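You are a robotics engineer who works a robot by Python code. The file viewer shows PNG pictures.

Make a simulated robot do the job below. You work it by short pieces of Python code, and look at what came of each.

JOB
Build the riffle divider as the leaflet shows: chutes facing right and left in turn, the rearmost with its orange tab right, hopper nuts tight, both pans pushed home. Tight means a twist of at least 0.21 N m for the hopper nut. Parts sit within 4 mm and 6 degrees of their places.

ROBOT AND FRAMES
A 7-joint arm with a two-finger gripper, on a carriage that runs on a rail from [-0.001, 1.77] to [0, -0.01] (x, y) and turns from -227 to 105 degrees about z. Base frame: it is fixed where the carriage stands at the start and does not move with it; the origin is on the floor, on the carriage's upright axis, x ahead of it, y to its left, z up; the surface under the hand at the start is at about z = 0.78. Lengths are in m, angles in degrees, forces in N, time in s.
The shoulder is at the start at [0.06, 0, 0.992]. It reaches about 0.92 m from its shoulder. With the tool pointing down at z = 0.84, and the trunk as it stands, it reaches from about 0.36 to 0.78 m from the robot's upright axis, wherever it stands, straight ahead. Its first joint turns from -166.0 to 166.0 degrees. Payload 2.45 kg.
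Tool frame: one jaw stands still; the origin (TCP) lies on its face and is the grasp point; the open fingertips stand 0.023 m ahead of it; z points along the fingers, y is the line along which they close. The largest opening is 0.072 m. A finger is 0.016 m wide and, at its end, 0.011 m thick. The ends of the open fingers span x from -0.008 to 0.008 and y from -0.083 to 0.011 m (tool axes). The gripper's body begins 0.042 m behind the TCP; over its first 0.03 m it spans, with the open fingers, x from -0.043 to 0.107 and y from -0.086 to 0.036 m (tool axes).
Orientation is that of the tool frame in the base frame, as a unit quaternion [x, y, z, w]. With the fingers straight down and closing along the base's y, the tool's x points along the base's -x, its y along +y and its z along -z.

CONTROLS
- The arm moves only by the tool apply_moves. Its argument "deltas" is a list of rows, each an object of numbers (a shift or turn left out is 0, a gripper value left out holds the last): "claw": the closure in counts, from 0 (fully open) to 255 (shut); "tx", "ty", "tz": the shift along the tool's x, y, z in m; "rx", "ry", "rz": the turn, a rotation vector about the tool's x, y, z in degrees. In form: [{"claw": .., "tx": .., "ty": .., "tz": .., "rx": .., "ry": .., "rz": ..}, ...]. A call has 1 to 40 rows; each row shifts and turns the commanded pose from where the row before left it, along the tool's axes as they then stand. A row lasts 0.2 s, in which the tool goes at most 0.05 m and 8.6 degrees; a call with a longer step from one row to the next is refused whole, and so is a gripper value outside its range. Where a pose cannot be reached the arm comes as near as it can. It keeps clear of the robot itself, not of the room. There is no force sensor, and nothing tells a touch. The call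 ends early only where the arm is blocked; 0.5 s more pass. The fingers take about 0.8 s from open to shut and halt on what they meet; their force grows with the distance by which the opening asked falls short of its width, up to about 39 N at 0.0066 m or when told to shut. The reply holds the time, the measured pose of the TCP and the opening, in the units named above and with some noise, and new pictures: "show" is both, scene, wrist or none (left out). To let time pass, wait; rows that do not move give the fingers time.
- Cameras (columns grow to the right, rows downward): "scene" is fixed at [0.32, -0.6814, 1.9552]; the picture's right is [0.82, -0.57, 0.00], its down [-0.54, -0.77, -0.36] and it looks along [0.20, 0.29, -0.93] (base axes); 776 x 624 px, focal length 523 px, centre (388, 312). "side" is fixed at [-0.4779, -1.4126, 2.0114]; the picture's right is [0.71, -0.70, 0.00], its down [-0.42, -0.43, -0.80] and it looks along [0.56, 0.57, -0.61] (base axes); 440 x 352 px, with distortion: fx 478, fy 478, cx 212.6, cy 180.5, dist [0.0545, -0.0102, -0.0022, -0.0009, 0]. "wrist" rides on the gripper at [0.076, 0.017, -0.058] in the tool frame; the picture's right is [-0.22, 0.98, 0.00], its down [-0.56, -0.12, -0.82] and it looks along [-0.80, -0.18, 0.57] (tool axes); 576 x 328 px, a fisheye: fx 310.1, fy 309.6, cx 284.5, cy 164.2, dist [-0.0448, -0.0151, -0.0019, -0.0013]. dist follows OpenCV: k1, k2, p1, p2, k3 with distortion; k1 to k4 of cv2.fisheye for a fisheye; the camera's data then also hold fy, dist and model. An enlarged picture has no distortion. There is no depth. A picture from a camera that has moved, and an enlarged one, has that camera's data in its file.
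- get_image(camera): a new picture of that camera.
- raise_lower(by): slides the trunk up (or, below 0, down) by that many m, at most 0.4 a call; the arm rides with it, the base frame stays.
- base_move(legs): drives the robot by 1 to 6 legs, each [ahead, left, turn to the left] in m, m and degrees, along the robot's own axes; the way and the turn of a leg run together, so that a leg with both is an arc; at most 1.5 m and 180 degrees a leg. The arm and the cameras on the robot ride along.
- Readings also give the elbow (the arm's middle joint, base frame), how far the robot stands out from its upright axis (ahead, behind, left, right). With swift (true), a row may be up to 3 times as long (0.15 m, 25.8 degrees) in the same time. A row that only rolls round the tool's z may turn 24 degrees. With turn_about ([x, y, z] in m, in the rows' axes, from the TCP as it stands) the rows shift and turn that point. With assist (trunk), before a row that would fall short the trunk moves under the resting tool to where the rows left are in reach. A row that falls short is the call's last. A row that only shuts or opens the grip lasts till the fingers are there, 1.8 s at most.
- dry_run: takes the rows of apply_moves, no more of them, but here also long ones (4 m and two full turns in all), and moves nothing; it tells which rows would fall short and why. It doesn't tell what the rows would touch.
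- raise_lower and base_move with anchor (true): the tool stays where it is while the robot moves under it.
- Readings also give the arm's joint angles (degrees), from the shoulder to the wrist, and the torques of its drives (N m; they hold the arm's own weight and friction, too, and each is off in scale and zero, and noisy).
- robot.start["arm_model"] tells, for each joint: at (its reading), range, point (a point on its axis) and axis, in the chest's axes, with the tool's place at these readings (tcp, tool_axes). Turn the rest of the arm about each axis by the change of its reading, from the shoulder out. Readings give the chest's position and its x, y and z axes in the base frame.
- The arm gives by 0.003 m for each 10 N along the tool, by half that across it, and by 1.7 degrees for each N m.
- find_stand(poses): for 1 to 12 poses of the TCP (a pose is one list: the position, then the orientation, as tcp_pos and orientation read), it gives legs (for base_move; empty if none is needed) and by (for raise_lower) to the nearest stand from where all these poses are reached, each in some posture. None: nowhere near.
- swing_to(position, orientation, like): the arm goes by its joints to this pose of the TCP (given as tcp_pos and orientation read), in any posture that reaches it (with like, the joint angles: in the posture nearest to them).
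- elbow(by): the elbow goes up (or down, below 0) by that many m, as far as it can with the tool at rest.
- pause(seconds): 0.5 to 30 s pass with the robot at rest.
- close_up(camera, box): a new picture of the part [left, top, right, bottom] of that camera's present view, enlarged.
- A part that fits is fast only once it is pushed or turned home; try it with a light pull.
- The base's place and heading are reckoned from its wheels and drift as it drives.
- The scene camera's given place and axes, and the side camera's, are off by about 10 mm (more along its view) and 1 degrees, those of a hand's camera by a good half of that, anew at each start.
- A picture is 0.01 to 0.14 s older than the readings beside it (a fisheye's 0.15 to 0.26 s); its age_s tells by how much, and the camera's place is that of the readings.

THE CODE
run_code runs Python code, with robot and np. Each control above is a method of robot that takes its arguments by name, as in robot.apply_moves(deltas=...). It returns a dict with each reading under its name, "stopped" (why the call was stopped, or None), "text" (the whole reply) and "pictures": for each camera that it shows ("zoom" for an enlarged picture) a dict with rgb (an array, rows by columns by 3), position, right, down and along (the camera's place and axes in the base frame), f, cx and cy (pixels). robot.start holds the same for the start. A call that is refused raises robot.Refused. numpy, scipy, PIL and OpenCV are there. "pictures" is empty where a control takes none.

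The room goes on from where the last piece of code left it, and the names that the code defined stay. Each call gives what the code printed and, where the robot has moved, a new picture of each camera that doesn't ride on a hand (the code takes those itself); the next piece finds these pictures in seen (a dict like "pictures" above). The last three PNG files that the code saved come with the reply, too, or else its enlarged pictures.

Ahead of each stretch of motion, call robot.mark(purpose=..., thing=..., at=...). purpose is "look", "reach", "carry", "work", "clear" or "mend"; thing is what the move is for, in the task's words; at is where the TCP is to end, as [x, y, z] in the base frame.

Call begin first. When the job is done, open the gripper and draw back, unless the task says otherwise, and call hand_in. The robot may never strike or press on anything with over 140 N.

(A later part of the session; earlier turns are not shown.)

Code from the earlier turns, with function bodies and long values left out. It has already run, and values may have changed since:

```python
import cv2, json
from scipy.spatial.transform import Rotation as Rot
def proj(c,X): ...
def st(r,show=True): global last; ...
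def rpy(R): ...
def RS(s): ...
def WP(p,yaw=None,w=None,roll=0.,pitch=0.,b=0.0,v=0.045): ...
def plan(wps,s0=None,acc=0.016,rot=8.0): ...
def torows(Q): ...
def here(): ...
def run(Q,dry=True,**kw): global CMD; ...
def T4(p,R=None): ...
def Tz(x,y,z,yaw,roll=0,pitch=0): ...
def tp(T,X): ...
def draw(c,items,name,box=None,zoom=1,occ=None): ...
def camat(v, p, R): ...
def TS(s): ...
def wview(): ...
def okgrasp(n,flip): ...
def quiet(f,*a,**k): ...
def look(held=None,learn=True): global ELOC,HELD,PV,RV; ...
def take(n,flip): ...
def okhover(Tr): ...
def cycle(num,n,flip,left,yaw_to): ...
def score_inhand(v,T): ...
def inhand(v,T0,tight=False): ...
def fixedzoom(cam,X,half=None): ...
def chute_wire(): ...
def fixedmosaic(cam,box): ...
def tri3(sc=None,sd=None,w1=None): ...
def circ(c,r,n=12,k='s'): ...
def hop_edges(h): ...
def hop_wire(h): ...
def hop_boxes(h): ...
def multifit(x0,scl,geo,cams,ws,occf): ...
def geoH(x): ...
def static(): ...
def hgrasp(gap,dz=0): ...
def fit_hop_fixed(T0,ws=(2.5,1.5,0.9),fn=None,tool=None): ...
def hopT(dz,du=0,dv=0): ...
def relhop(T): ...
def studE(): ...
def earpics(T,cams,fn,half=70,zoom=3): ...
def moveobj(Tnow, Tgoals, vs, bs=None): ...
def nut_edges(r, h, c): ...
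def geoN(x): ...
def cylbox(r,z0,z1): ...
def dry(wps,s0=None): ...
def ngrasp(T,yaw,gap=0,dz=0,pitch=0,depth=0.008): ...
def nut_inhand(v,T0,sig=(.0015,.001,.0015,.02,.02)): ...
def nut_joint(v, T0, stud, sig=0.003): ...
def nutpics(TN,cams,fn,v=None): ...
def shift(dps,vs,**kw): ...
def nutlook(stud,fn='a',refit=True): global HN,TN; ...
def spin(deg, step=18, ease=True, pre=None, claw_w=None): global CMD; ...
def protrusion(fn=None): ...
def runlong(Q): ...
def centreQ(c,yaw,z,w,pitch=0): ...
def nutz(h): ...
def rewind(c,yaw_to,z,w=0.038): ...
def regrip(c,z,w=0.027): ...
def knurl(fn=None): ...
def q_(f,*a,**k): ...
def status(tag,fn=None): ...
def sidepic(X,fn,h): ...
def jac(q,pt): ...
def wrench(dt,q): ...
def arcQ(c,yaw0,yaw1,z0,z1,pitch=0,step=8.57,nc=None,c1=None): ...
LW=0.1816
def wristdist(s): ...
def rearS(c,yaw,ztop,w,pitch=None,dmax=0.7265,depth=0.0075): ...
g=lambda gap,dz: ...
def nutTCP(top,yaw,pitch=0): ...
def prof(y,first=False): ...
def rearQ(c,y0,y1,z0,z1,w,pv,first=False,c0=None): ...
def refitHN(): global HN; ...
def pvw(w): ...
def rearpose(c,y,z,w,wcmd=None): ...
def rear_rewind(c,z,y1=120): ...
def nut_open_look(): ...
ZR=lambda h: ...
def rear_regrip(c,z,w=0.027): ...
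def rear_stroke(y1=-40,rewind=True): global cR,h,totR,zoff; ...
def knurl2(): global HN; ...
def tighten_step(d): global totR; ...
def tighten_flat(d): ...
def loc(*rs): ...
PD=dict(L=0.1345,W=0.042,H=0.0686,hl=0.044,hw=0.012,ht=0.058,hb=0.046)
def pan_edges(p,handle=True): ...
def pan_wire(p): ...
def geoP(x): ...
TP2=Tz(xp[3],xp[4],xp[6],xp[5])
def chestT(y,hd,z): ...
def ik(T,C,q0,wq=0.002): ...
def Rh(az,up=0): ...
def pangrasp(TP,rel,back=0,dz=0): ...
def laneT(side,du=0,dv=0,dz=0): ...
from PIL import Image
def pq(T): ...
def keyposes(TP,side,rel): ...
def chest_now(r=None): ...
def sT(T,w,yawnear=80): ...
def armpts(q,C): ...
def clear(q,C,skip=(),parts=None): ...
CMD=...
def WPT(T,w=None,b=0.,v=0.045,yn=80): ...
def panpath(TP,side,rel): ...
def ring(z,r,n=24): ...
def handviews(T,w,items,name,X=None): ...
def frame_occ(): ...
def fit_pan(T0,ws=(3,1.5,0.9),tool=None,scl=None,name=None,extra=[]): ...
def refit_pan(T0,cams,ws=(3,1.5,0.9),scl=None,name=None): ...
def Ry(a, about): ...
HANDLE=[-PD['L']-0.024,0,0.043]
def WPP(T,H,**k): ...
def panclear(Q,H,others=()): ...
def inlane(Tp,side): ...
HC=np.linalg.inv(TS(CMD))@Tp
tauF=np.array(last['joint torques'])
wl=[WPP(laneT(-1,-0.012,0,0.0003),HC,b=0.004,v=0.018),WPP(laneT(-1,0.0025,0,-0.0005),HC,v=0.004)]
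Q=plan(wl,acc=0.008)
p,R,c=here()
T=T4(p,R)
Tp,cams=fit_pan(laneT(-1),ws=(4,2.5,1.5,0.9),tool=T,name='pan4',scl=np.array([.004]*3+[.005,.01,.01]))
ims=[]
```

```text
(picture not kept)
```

```python
Cn=chest_now()
def equiv(T,y,hd,z): return Cn@np.linalg.inv(chestT(y,hd,z))@T
back=sT(TS(CMD)@T4([0,0,-0.06],np.eye(3)),0.03)
for rel in(-28,-32,-35,-40):
    for hd,z in((-20.6,0.85),(-47,0.95),(-47,0.88),(-70,0.97),(-70,0.88)):
        Ts=[pangrasp(TP2,rel,0.2,0),pangrasp(TP2,rel,0.052,-0.006),pangrasp(TP2,rel),Tz(0,0,0.02,0)@pangrasp(TP2,rel)]
        Q=np.array([CMD,back]+[sT(equiv(T,-0.008,hd,z),0.03) for T in Ts])
        t=robot.dry_run(deltas=torows(Q))['text']
        q,e=ik(Ts[2],chestT(-0.008,hd,z),np.array([60,85,20,40,-70,-60,-30.]))
        print(rel,hd,z,'q4',q[3].round(0),'wd',round(float(np.linalg.norm(tp(equiv(Ts[2],-0.008,hd,z),[[0,0,-LW]])[0]-tp(Cn,[[.06,0,0]])[0])),4),t[:170])
Image.new('RGB',(8,8)).save('tiny.png')
```

```text
-28 -20.6 0.85 q4 12.0 wd 0.7414 would fall short: row 4, 5 (row 4: the arm is stretched; short by 0.012 m and 0.0 degrees; no clear posture reaches the last pose from here; with assist the robot looks f
-28 -47 0.95 q4 18.0 wd 0.7333 every row is in reach
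-28 -47 0.88 q4 31.0 wd 0.7246 every row is in reach
-28 -70 0.97 q4 24.0 wd 0.7305 every row is in reach
-28 -70 0.88 q4 36.0 wd 0.718 every row is in reach
-32 -20.6 0.85 q4 22.0 wd 0.7316 every row is in reach
-32 -47 0.95 q4 31.0 wd 0.7239 every row is in reach
-32 -47 0.88 q4 38.0 wd 0.7151 every row is in reach
-32 -70 0.97 q4 34.0 wd 0.7214 every row is in reach
-32 -70 0.88 q4 42.0 wd 0.7088 every row is in reach
-35 -20.6 0.85 q4 30.0 wd 0.7248 every row is in reach
-35 -47 0.95 q4 37.0 wd 0.7174 every row is in reach
-35 -47 0.88 q4 43.0 wd 0.7085 every row is in reach
-35 -70 0.97 q4 38.0 wd 0.7152 every row is in reach
-35 -70 0.88 q4 46.0 wd 0.7025 every row is in reach
-40 -20.6 0.85 q4 39.0 wd 0.7147 every row is in reach
-40 -47 0.95 q4 43.0 wd 0.7078 every row is in reach
-40 -47 0.88 q4 48.0 wd 0.6988 every row is in reach
-40 -70 0.97 q4 44.0 wd 0.7061 every row is in reach
-40 -70 0.88 q4 51.0 wd 0.6932 every row is in reach
at 420 s; pictures: scene, side, tiny.png
```

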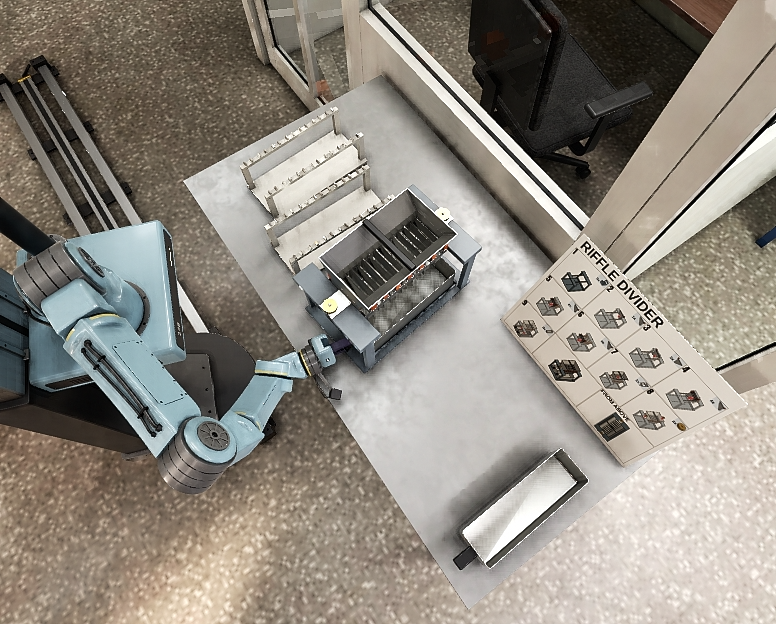

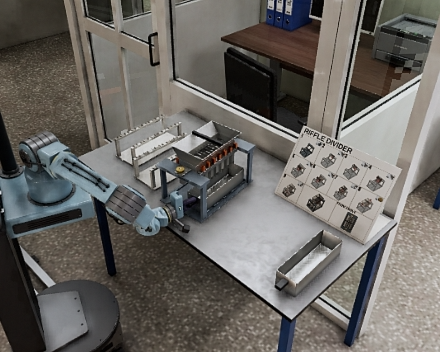

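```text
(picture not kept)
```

```python
s1=CMD.copy();s1[6]=0.032
d=RS(CMD)[:,2].copy();d[2]=0;d/=np.linalg.norm(d);k=dict(roll=-90,pitch=0)
pe=s1[:3]-d*0.068+[0,0,-0.001]
wl=[WP(s1[:3]+[0,0,-0.0015]-d*0.002,b=0.001,v=0.005,**k),WP(s1[:3]+[0,0,-0.002]-d*0.04,b=0.01,v=0.022,**k),WP(pe,v=0.03,**k)]
Q=np.vstack([CMD,plan(wl,s1)]);print(Q.round(4))
robot.mark(purpose='clear',thing='first pan',at=[float(x) for x in pe])
r=run(Q)
p,R,c=here();T=T4(p,R)
TPA,cams=fit_pan(laneT(-1,0,0,0.0015),ws=(2.5,1.5,0.9),tool=T,name='pan5',scl=np.array([.004]*3+[.005,.01,.01]))
D=inlane(TPA,-1)
```

```text
[[  0.4492  -0.3373   0.8306 -90.2985  -0.1511  79.3986   0.    ]
 [  0.4492  -0.3373   0.8306 -90.2985  -0.1511  79.3986   0.032 ]
 [  0.4432  -0.3362   0.8291 -90.       0.      79.3986   0.032 ]
 [  0.4275  -0.3333   0.8289 -90.       0.      79.3986   0.032 ]
 [  0.4086  -0.3297   0.8288 -90.       0.      79.3986   0.032 ]
 [  0.3901  -0.3263   0.8293 -90.       0.      79.3986   0.032 ]
 [  0.3823  -0.3248   0.8296 -90.       0.      79.3986   0.032 ]]
t 421.3 p [0.3834, -0.3236, 0.8309] rpy [-90.27  -0.2   79.27] w 0.0325 stop None 
  q [71.0, 88.7, 28.5, 125.2, -39.9, -86.7, -104.5] tau [-0.41, -20.93, 7.89, 1.98, -0.76, -1.01, -0.12] chest [-0.0004, -0.0089, 1.1095]
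  rows 6 cam-pose [ 0.3825 -0.3248  0.8306] err mm [ 0.15 -0.02  1.01] deg [ 0.01 -0.25 -0.1 ]
   fit n [22, 31] med 0.12
   sd [0.31 0.35 0.38 4.36 2.34 1.42] pan [ 0.609  -0.3165  0.7879] [-0.   -0.04  7.26]
   in lane mm [0.82 0.61 1.6 ] deg [-0.   -0.04 -0.05] rear [135.8   0.5   1.7] front [-134.2    0.7    1.5]
at 421 s; pictures: scene, side, pan5.png
```

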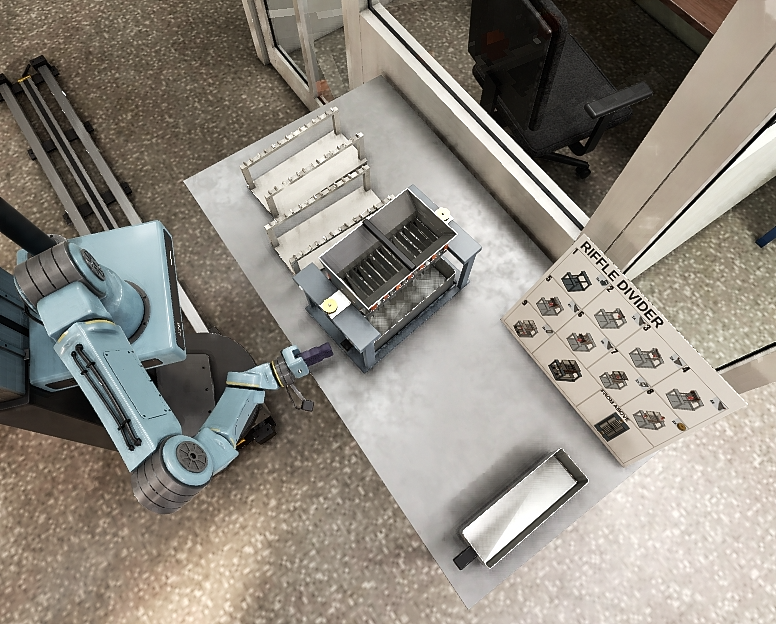

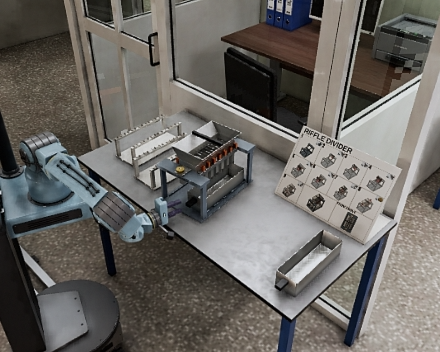

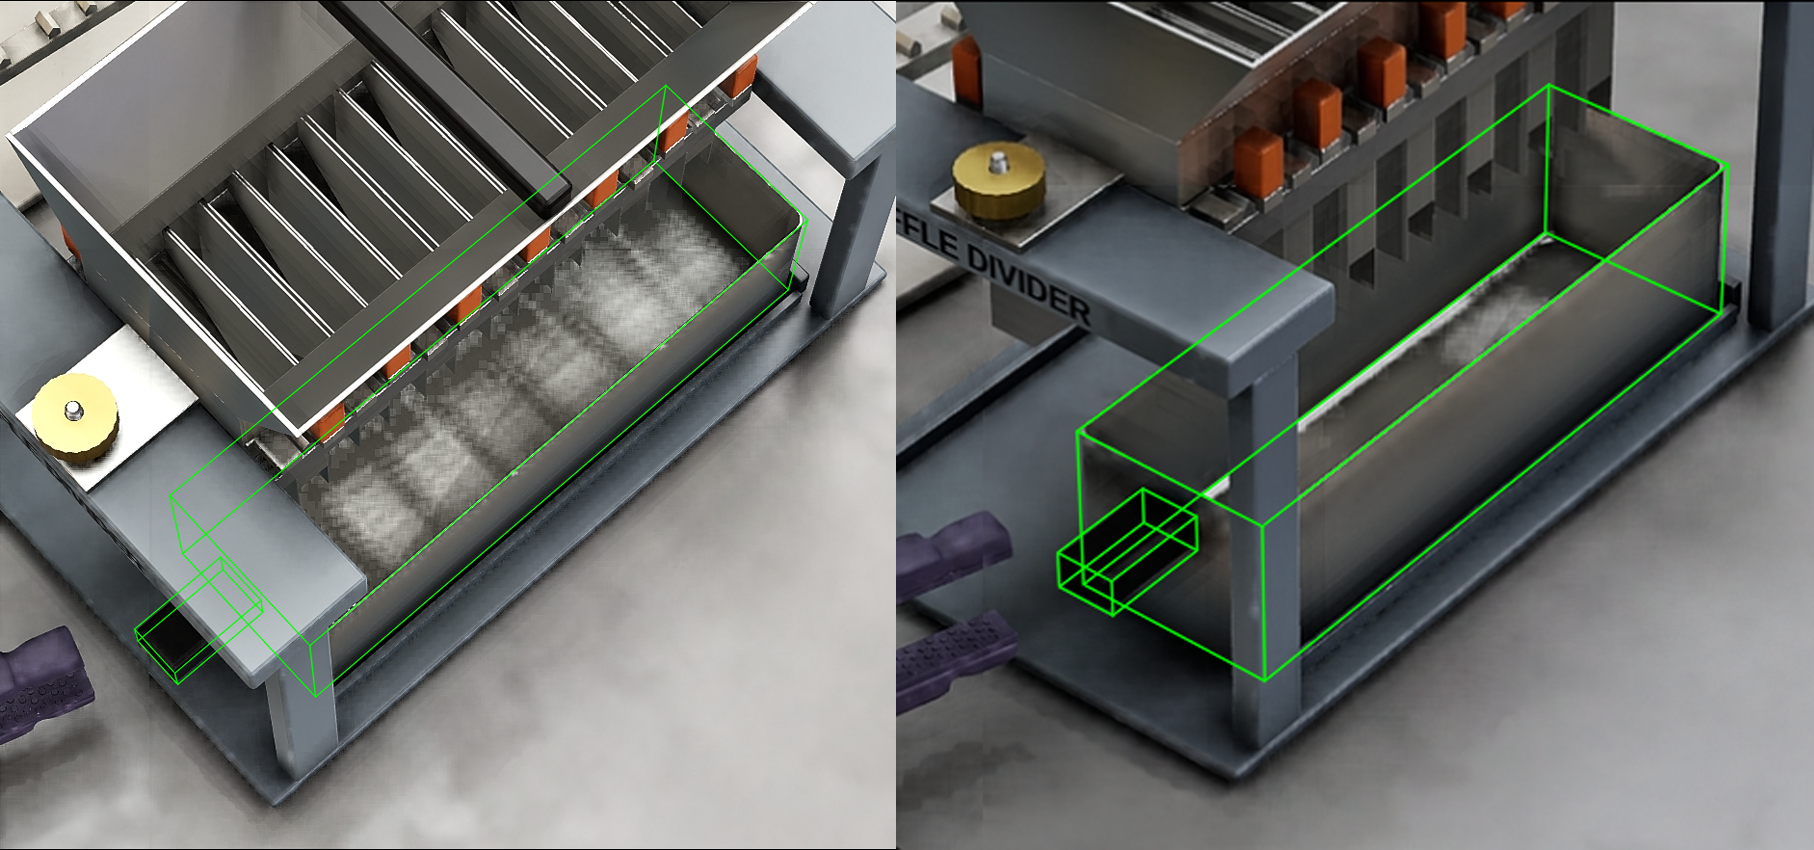

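```python
REL=-28
Cn=chest_now();G=pangrasp(np.eye(4),REL)
for y in(0.16,0.20,0.24):
    Ts=[laneT(1,du,0,0.005)@G for du in(-0.33,-0.25,-0.17,-0.08,0)]+[pangrasp(laneT(1),REL,0.1,0)]
    Q=np.array([CMD]+[sT(equiv(T,y,-47.6,0.90),0.03) for T in Ts]);print(y,robot.dry_run(deltas=torows(Q))['text'][:200])
    q=np.array([60,50,20,120,-60,-80,-60.])
    for T in Ts:
        q,e=ik(T,chestT(y,-47.6,0.90),q);print('    ',q.round(0),round(e,2),clear(q,chestT(y,-47.6,0.90),skip=('pan1','pan2'),parts=('upper','elbow','fore','wrist')))
robot.mark(purpose='reach',thing='second pan',at=[float(x) for x in pangrasp(TP2,REL)[:3,3]])
r=st(robot.base_move(legs=[[0,0,-27]]));print(r['text'])
```

```text
0.16 every row is in reach
     [ 74.  47.  18. 135. -61. -92. -63.] 0.0 (np.float64(0.259), 'table', 'upper')
     [ 65.  47.  22. 139. -48. -90. -72.] 0.0 (np.float64(0.196), 'table', 'wrist')
     [ 55.  49.  27. 140. -34. -90. -78.] 0.0 (np.float64(0.12), 'table', 'wrist')
     [ 43.  51.  32. 138. -19. -89. -83.] 0.0 (np.float64(0.04), 'table', 'wrist')
     [ 33.  52.  34. 132.  -9. -87. -85.] 0.0 (np.float64(0.008), 'table', 'wrist')
     [ 42.  52.  31. 146. -14. -98. -86.] 0.0 (np.float64(0.049), 'table', 'wrist')
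0.2 every row is in reach
     [ 73.  48.  19. 128. -61. -91. -58.] 0.0 (np.float64(0.259), 'table', 'upper')
     [ 64.  48.  22. 132. -50. -88. -66.] 0.0 (np.float64(0.196), 'table', 'wrist')
     [ 55.  49.  26. 133. -38. -86. -73.] 0.0 (np.float64(0.12), 'table', 'wrist')
     [ 44.  50.  29. 131. -25. -85. -78.] 0.0 (np.float64(0.04), 'table', 'wrist')
     [ 34.  52.  32. 126. -15. -82. -81.] 0.0 (np.float64(0.008), 'table', 'wrist')
     [ 43.  50.  29. 139. -20. -92. -81.] 0.0 (np.float64(0.049), 'table', 'wrist')
0.24 every row is in reach
     [ 71.  50.  19. 120. -62. -89. -53.] 0.0 (np.float64(0.259), 'table', 'upper')
     [ 63.  49.  22. 125. -52. -86. -61.] 0.0 (np.float64(0.196), 'table', 'wrist')
     [ 54.  50.  25. 126. -41. -83. -68.] 0.0 (np.float64(0.12), 'table', 'wrist')
     [ 44.  51.  28. 124. -30. -81. -73.] 0.0 (np.float64(0.04), 'table', 'wrist')
     [ 34.  53.  29. 119. -21. -78. -77.] 0.0 (np.float64(0.008), 'table', 'wrist')
     [ 43.  50.  27. 133. -25. -88. -77.] 0.0 (np.float64(0.049), 'table', 'wrist')
t 423.2 p [0.1932, -0.4655, 0.8309] rpy [-90.29  -0.22  51.83] w 0.0325 stop None 
  q [71.0, 88.7, 28.5, 125.1, -40.0, -86.6, -104.5] tau [-0.2, -20.15, 8.21, 2.31, -0.57, -1.16, -0.15] chest [-0.0004, -0.009, 1.1095]
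time: 423.2
tcp_pos: [0.1932, -0.4655, 0.8309]
orientation: [0.307, -0.635, 0.637, -0.311]
grip_width: 0.0325
joint angles: [71.0, 88.7, 28.5, 125.1, -40.0, -86.6, -104.5]
joint torques: [-0.2, -20.15, 8.21, 2.31, -0.57, -1.16, -0.15]
elbow: [-0.1396, -0.4162, 1.0853]
trunk travel left (down, up): [-0.592, -0.002]
robot x, y, heading: [0.0002, -0.0092, -48.1]
stands out: [0.494, 1.562, 1.416, 0.461]
chest position: [-0.0004, -0.009, 1.1095]
chest axes: [[0.6675, -0.7446, 0.0], [0.7446, 0.6675, 0.0], [0.0, 0.0, 1.0]]
at 423 s; pictures: scene, side
```

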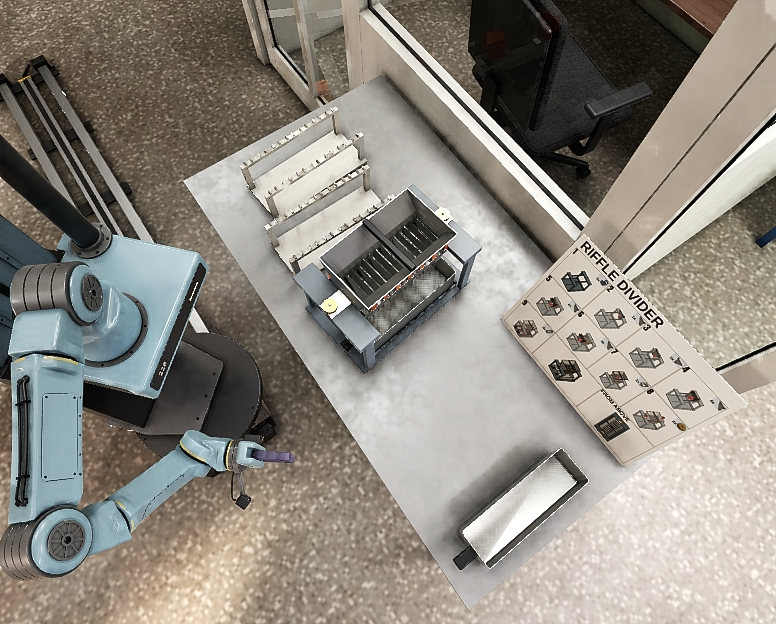

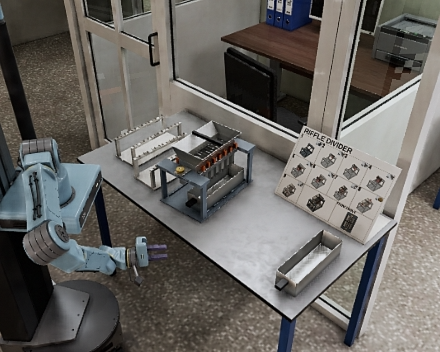

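```python
CMDold=CMD.copy();Cold=Cn.copy()
p,R,c=here();T=T4(p,R);q=np.array(last['joint angles'])
for z in(1.05,1.0,0.95,0.90):
    q,e=ik(T,chestT(-0.009,-48.1,z),q);print(z,q.round(0),round(e,3))
if q[3]<145:
    r=st(robot.raise_lower(by=-0.21,anchor=True));print(r['text'])
    p,R,c=here();print(p,rpy(R))
```

```text
1.05 [  72.   81.   32.  132.  -36.  -86. -105.] 0.0
1.0 [  73.   74.   35.  137.  -32.  -86. -104.] 0.0
0.95 [  74.   66.   38.  141.  -29.  -84. -101.] 0.0
0.9 [ 75.  57.  42. 144. -26. -82. -96.] 0.0
t 426.9 p [0.1931, -0.4654, 0.8313] rpy [-90.21  -0.26  51.64] w 0.0325 stop None 
  q [77.5, 58.7, 45.0, 143.9, -26.3, -79.2, -99.8] tau [-0.72, -18.12, 7.61, -0.07, -0.61, -1.2, -0.18] chest [0.0005, -0.0072, 0.8998]
time: 426.9
tcp_pos: [0.1931, -0.4654, 0.8313]
orientation: [0.306, -0.636, 0.637, -0.31]
grip_width: 0.0325
joint angles: [77.5, 58.7, 45.0, 143.9, -26.3, -79.2, -99.8]
joint torques: [-0.72, -18.12, 7.61, -0.07, -0.61, -1.2, -0.18]
elbow: [-0.1484, -0.362, 1.0857]
trunk travel left (down, up): [-0.382, 0.208]
robot x, y, heading: [0.0003, -0.0092, -48.1]
stands out: [0.494, 1.563, 1.416, 0.433]
chest position: [0.0005, -0.0072, 0.8998]
chest axes: [[0.6672, -0.7448, 0.0], [0.7448, 0.6672, 0.0], [0.0, 0.0, 1.0]]
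[ 0.1932 -0.4664  0.8303] [-90.2573  -0.1458  51.6764]
at 427 s; pictures: scene, side
```

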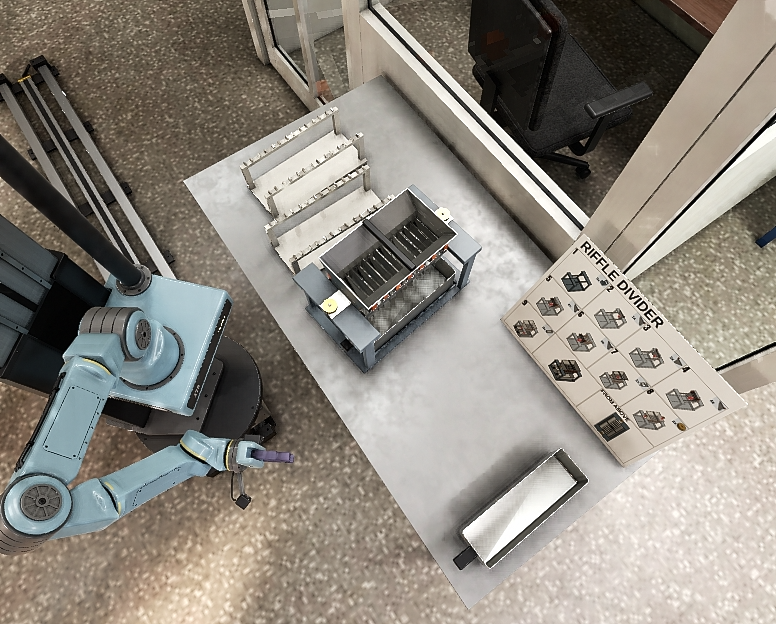

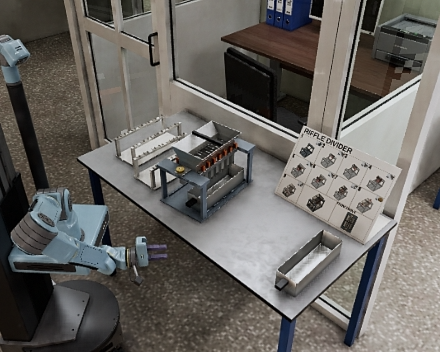

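```python
def resync(w,n=3):
    ps=[np.array(last['tcp_pos'])];Rs=[Rot.from_quat(last['orientation'])]
    for i in range(n):
        p,R,c=here();ps.append(p);Rs.append(Rot.from_matrix(R))
    print(np.round(ps,4).tolist())
    p=(ps[0]+np.mean(ps[1:],0))/2;R=Rot.concatenate(Rs).mean().as_matrix()
    return sT(T4(p,R),w)
CMD=resync(0.032);print(CMD)
TP2n,cams=fit_pan(TP2,ws=(2,1.2,0.9))
cs=handviews(TS(CMD),0.0325,[],'hand3',X=CMD[:3])
```

```text
[[0.1931, -0.4654, 0.8313], [0.1932, -0.4664, 0.8303], [0.1932, -0.4664, 0.8303], [0.1932, -0.4664, 0.8303]]
[  0.1931  -0.4659   0.8308 -90.2465  -0.1735  51.6685   0.032 ]
   fit n [56, 56] med 0.2
   sd [0.13 0.28 0.17 4.09 1.55 0.57] pan [ 0.5494 -0.8278  0.7818] [-0.16  0.02  2.06]
at 427 s; pictures: hand3.png
```

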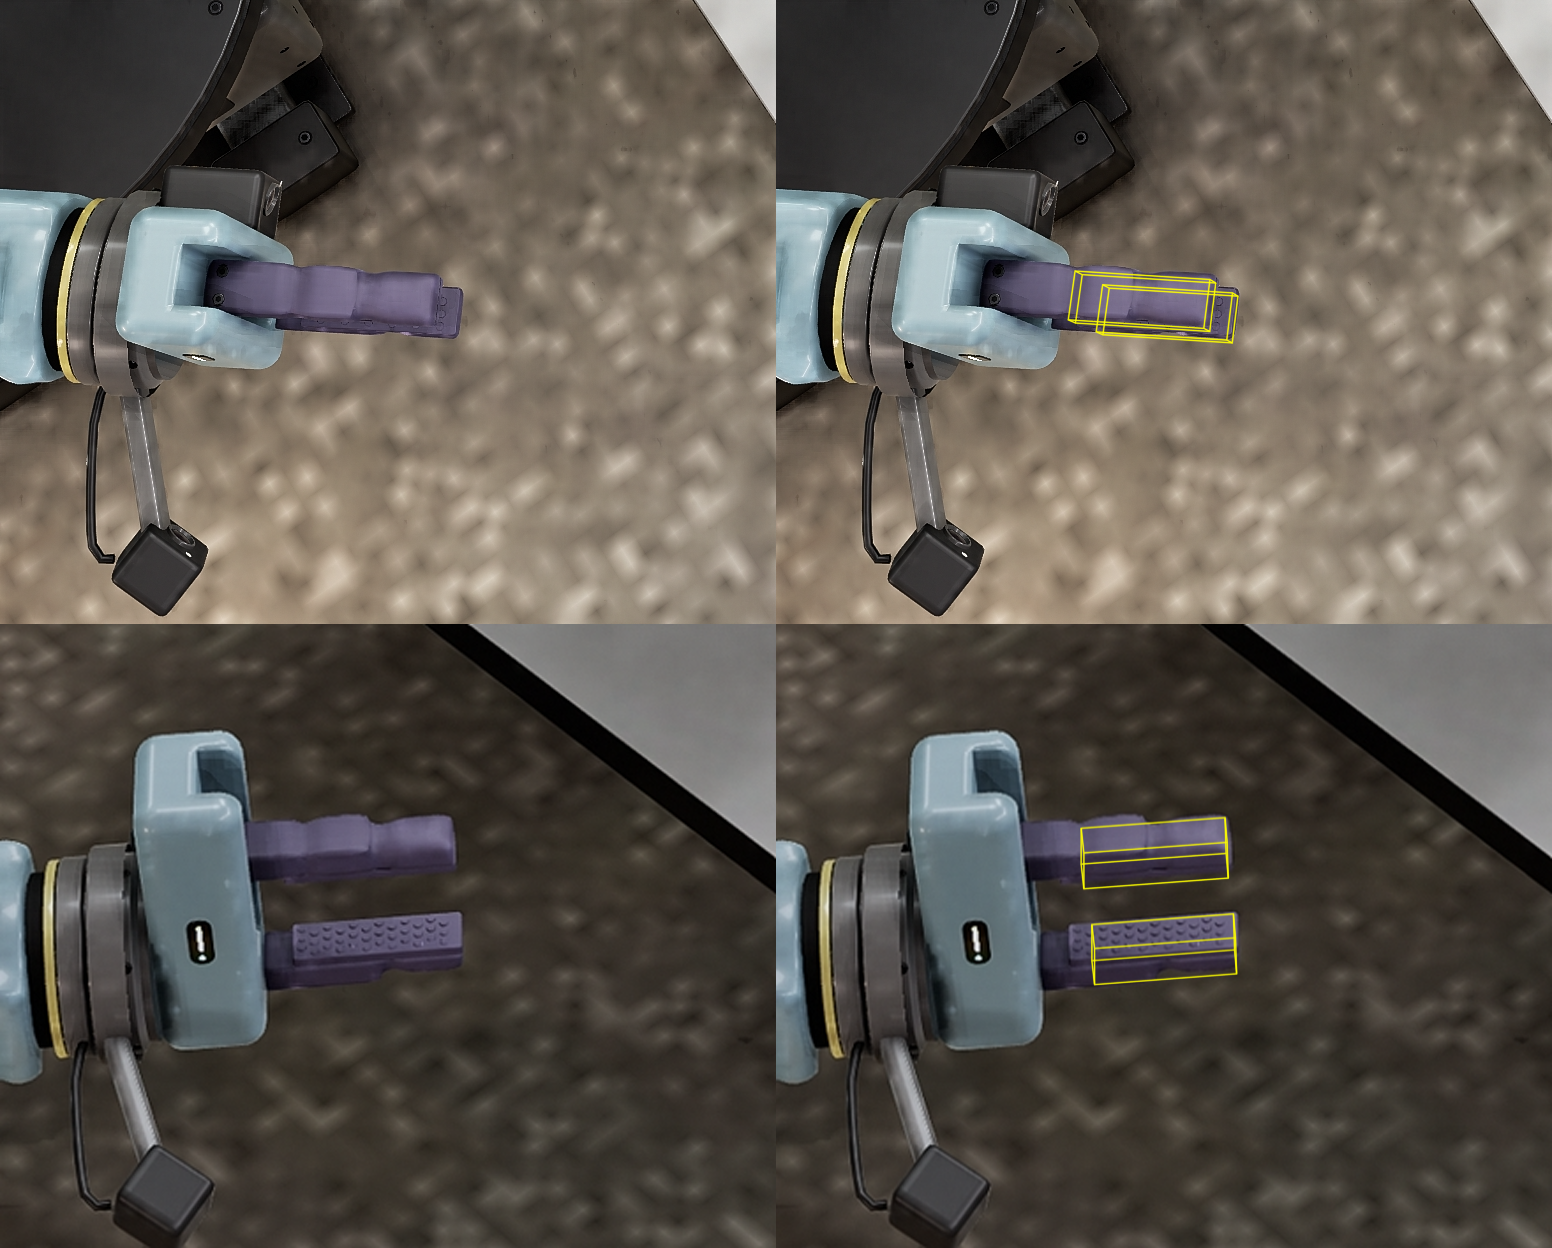

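```python
OFF=np.array([0.0015,0.0015,0.001])
Tpre=pangrasp(TP2,REL,0.055,-0.005);Tpre[:3,3]-=OFF
via=pangrasp(TP2,REL,0.105,-0.002);via[:3,3]+=[0,0.008,0]
Q=plan([WPT(via,w=0.032,b=0.06),WPT(Tpre,w=0.032,v=0.025)])
Qx=np.vstack([Q,sT(pangrasp(TP2,REL),0.032),sT(Tz(0,0,0.025,0)@pangrasp(TP2,REL),0.032)]);t=robot.dry_run(deltas=torows(Qx))['text'];print(t);assert 'every row' in t
robot.mark(purpose='reach',thing='second pan',at=[float(x) for x in pangrasp(TP2,REL)[:3,3]])
r=run(Q)
p,R,c=here();T=T4(p,R)
v=wview();cw=camat(v,v['p'],v['R'])
u=proj(cw,tp(TP2,[[-PD['L']-0.025,0,0.05]])[0]).astype(int)
box=[int(u[0]-200),int(u[1]-200),int(u[0]+200),int(u[1]+200)]
cb=dict(cw);cb['rgb']=(255*(cw['rgb']/255.)**0.55).astype(np.uint8)
a=draw(cb,[],None,box,2);b=draw(cb,[(TP2,pan_wire(PD),(0,255,0))],None,box,2)
Image.fromarray(np.hstack([a,b])).save('w4.png')
cs=handviews(T,0.032,[(TP2,pan_wire(PD),(0,255,0))],'hand4')
print(CMD,v['p'])
```

```text
every row is in reach
t 429.5 p [0.3374, -0.8074, 0.8163] rpy [-89.96   0.07  64.17] w 0.0325 stop None 
  q [43.3, 78.5, 34.8, 50.4, -81.5, -52.0, -30.7] tau [0.05, -31.91, 8.07, -4.58, 0.72, -0.45, -0.13] chest [-0.0001, -0.0082, 0.9005]
  rows 11 cam-pose [ 0.3373 -0.8079  0.8158] err mm [ 2.13  0.1  -2.92] deg [0.   0.11 0.05]
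[  0.3352  -0.808    0.8188 -90.       0.      64.061    0.032 ] [ 0.3373 -0.8079  0.8158]
at 429 s; pictures: scene, side, w4.png, hand4.png
```

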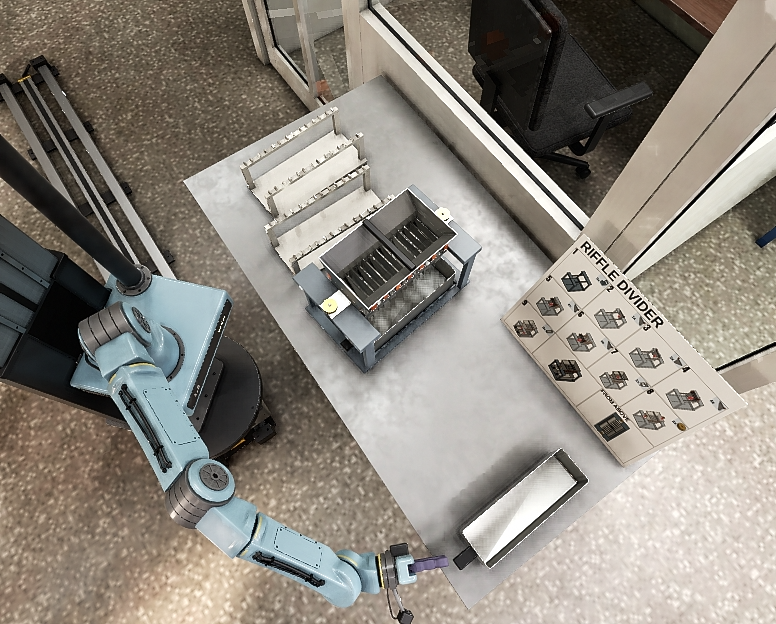

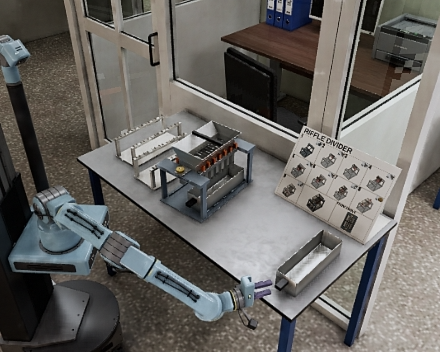

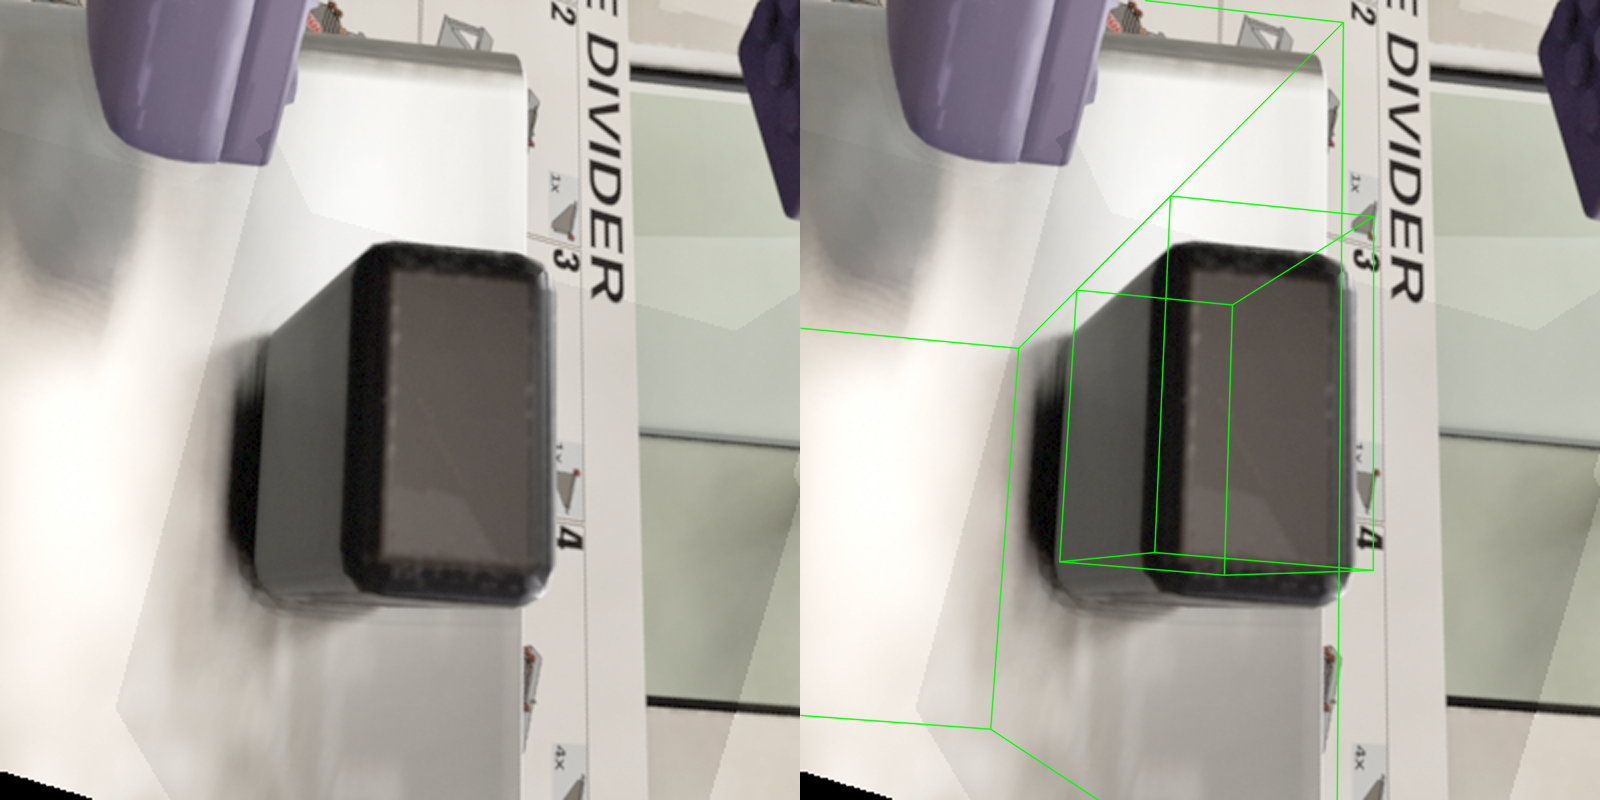

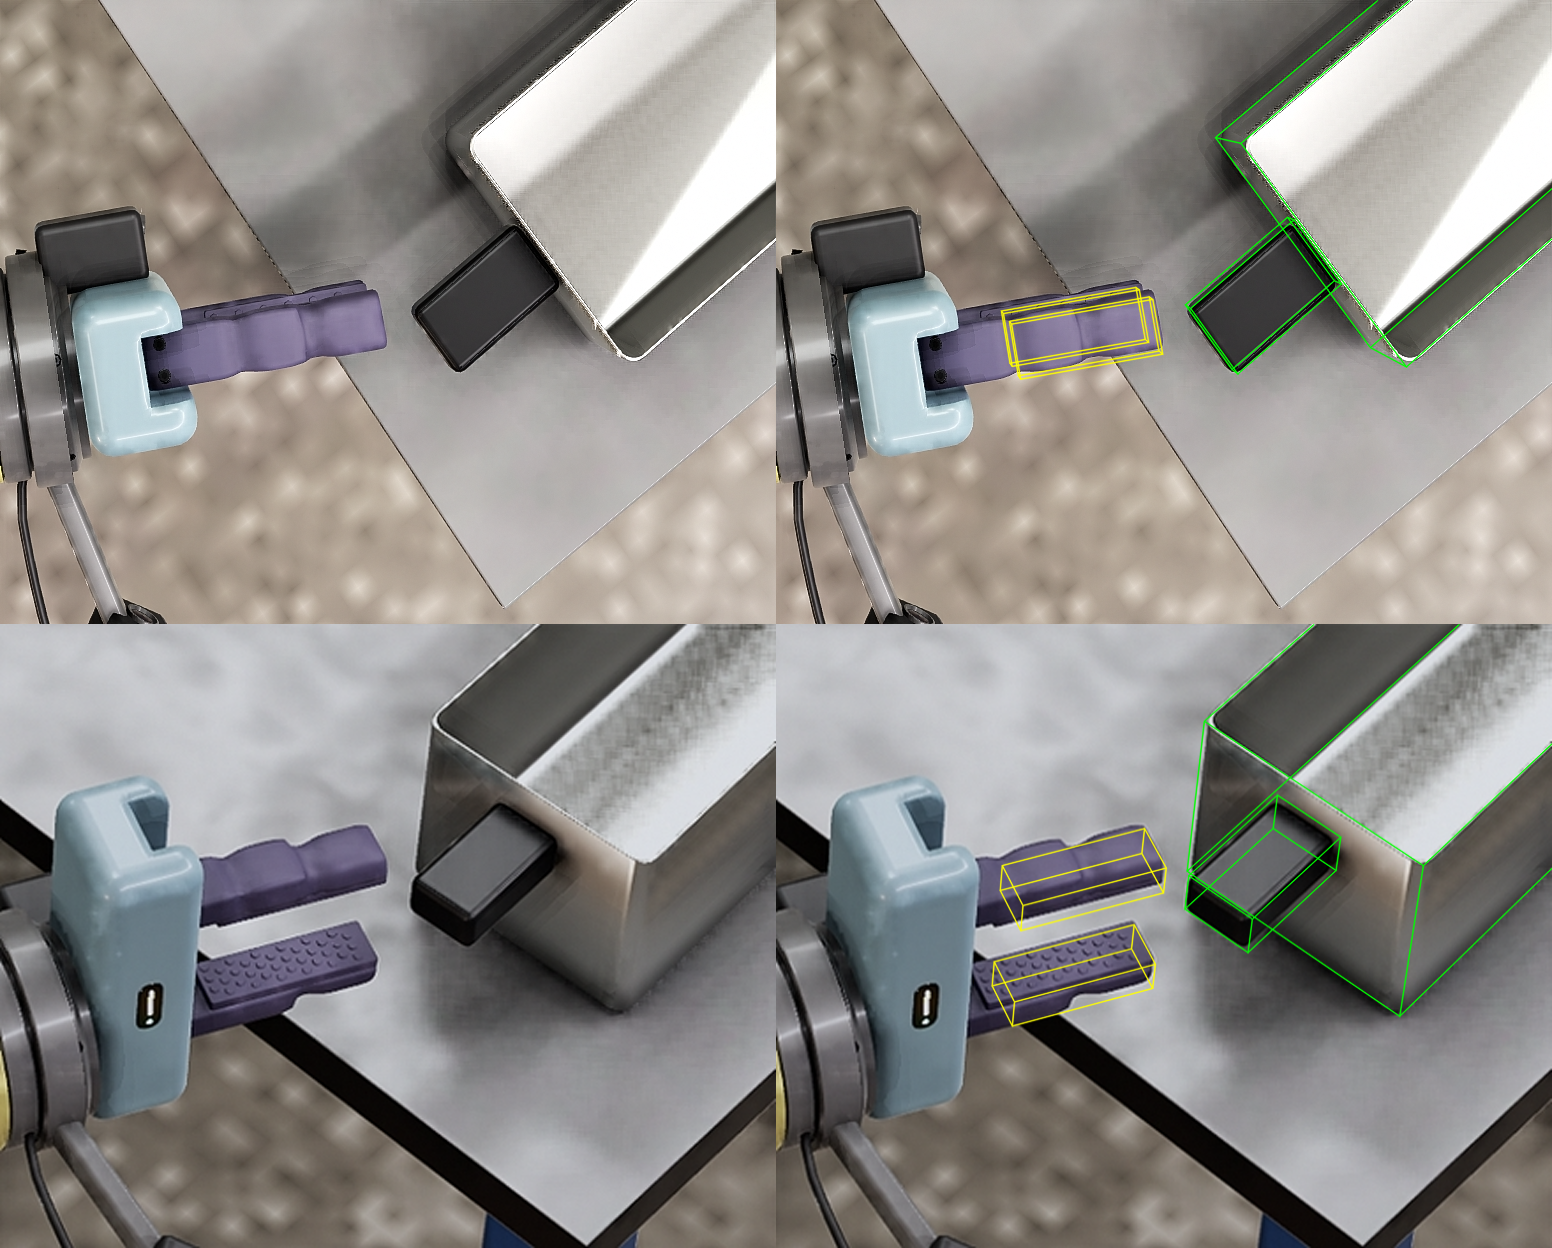

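```python
ptrue=v['p']+[0.0008,0.0024,0.0008];Tg=pangrasp(TP2,REL);dl=Tg[:3,3]-ptrue;print(dl)
d=RS(CMD)[:,2];p0=CMD[:3].copy();k=dict(roll=CMD[3],pitch=CMD[4])
pg=p0+dl+[0,0,-0.0003]
robot.mark(purpose='reach',thing='second pan',at=[float(x) for x in pg])
Q=plan([WP(p0+d*0.012+[0,-0.001,0.003],b=0.005,v=0.02,**k),WP(pg-d*0.004+[0,0,-0.004],b=0.006,v=0.02,**k),WP(pg,v=0.008,**k)])
Q=np.vstack([Q,Q[-1]]);Q[-1,6]=0
r=run(Q);tauG=np.array(last['joint torques'])
p,R,c=here();T=T4(p,R);TG=T.copy()
Tp0,_=fit_pan(TP2,tool=TG)
cs=handviews(T,last['grip_width'],[(Tp0,pan_wire(PD),(0,255,0))],'hand5')
```

```text
[ 0.048  -0.0251  0.0081]
t 431.3 p [0.3833, -0.8327, 0.8255] rpy [-89.84  -0.2   64.12] w 0.0144 stop None 
  q [33.5, 85.1, 29.6, 28.0, -87.3, -52.6, -13.8] tau [0.12, -33.12, 5.62, -5.89, 0.95, -0.37, -0.12] chest [-0.0, -0.0082, 0.9005]
  rows 5 cam-pose [ 0.3839 -0.8329  0.8249] err mm [ 0.68  0.11 -1.65] deg [-0.02  0.11  0.08]
   fit n [56, 56] med 0.2
   sd [0.13 0.28 0.16 4.06 1.52 0.57] pan [ 0.5511 -0.8281  0.782 ] [-0.13  0.08  2.2 ]
at 431 s; pictures: scene, side, hand5.png
```

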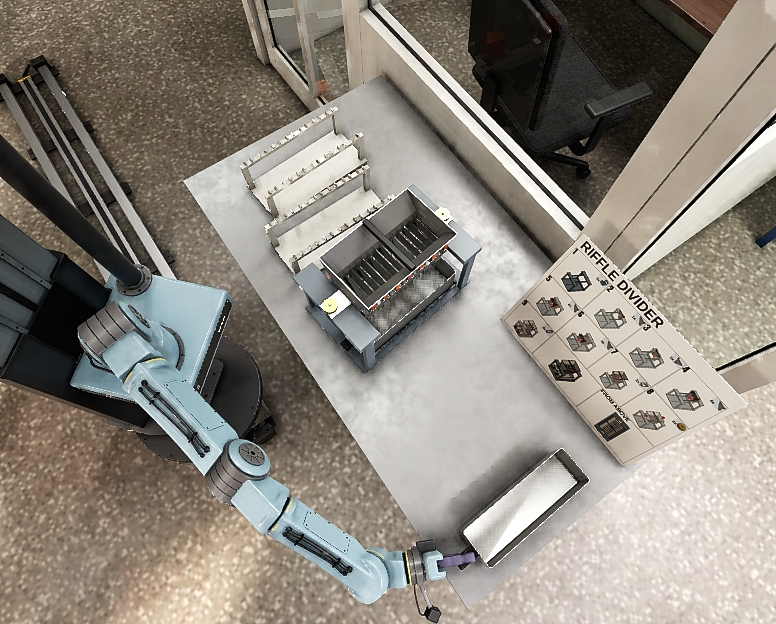

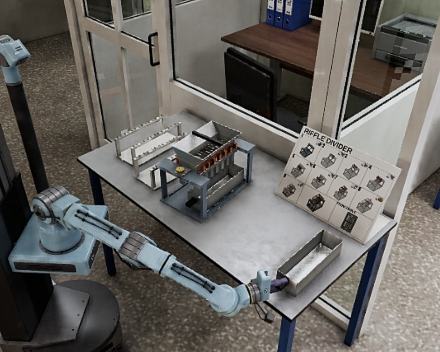

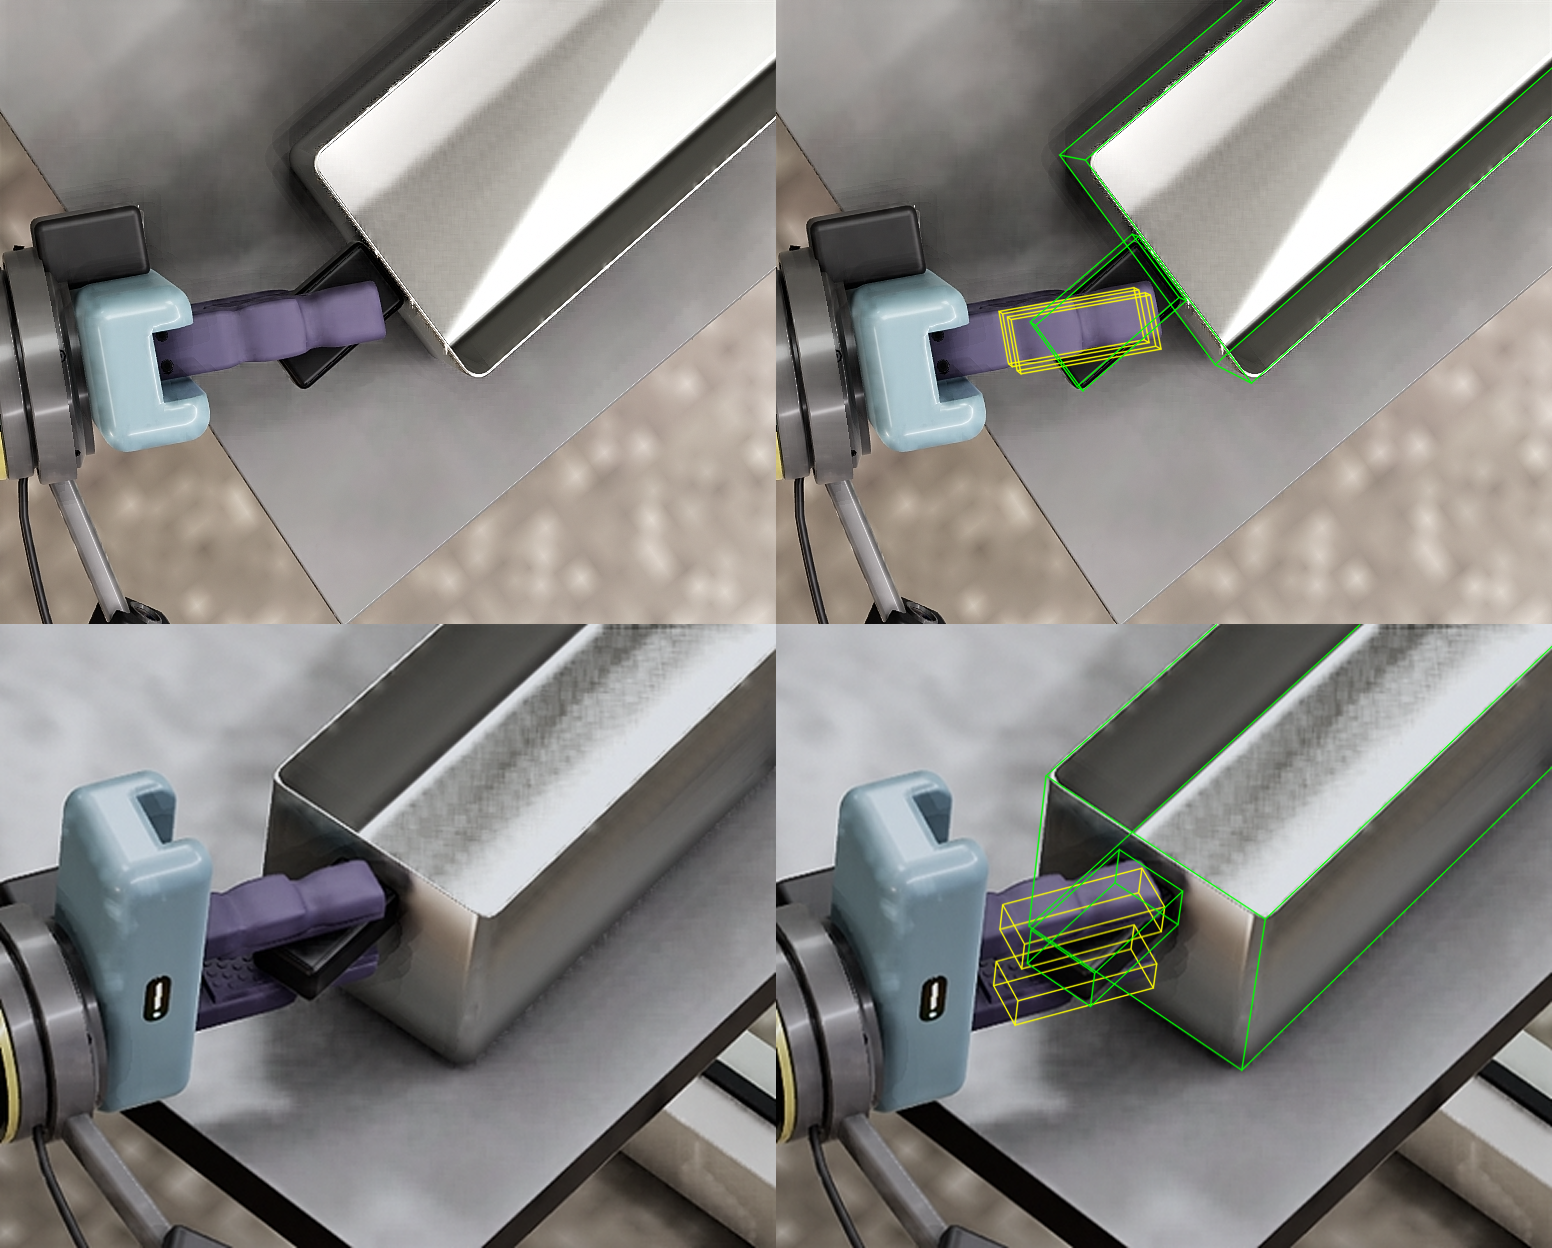

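```python
HC=np.linalg.inv(TS(CMD))@Tp0
HCd=HC@Ry(-0.6,HANDLE)   # expected sag
RIDE=0.21
Tm=Tz(0,-RIDE,0,0)@laneT(1,-0.335,0,0.012)
wl=[WPP(Tz(-0.004,0.006,0.026,0)@Tp0@Ry(0.4,HANDLE),HCd,b=0.015,v=0.012),WPP(Tm,HCd,v=0.04)]
Q=plan(wl,acc=0.010);print(len(Q),panclear(Q[2:],HCd))
robot.mark(purpose='carry',thing='second pan',at=[float(x) for x in (laneT(1)@np.linalg.inv(HC))[:3,3]])
r=run(Q)
p,R,c=here();T=T4(p,R)
Tp,cams=fit_pan(TS(CMD)@HCd,ws=(7,4,2,1.2,0.9),tool=T,name='pan6')
D=inlane(Tz(0,RIDE,0,0)@Tp,1)
```

```text
16 {'leg': np.float64(0.0616), 'plate': np.float64(0.0501), 'table': np.float64(0.0173)}
t 434.8 p [0.0969, -0.4985, 0.842] rpy [-90.18  -0.27  69.13] w 0.0144 stop None 
  q [89.7, 54.1, 40.2, 126.9, -75.7, -69.2, -62.6] tau [0.16, -20.49, 9.76, -1.22, 0.27, -1.58, 0.06] chest [-0.0, -0.008, 0.8986]
  rows 15 cam-pose [ 0.0975 -0.4998  0.8416] err mm [ 0.14 -1.55 -1.02] deg [-0.1   0.51  0.08]
   fit n [56, 56] med 0.18
   sd [0.12 0.23 0.17 3.2  1.59 0.8 ] pan [ 0.262  -0.4821  0.7977] [-0.01  0.36  7.2 ]
   in lane mm [-337.68   -3.51   11.38] deg [-0.01  0.36 -0.11] rear [-202.7   -3.8   10.5] front [-472.7   -3.3   12.2]
at 435 s; pictures: scene, side, pan6.png
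```

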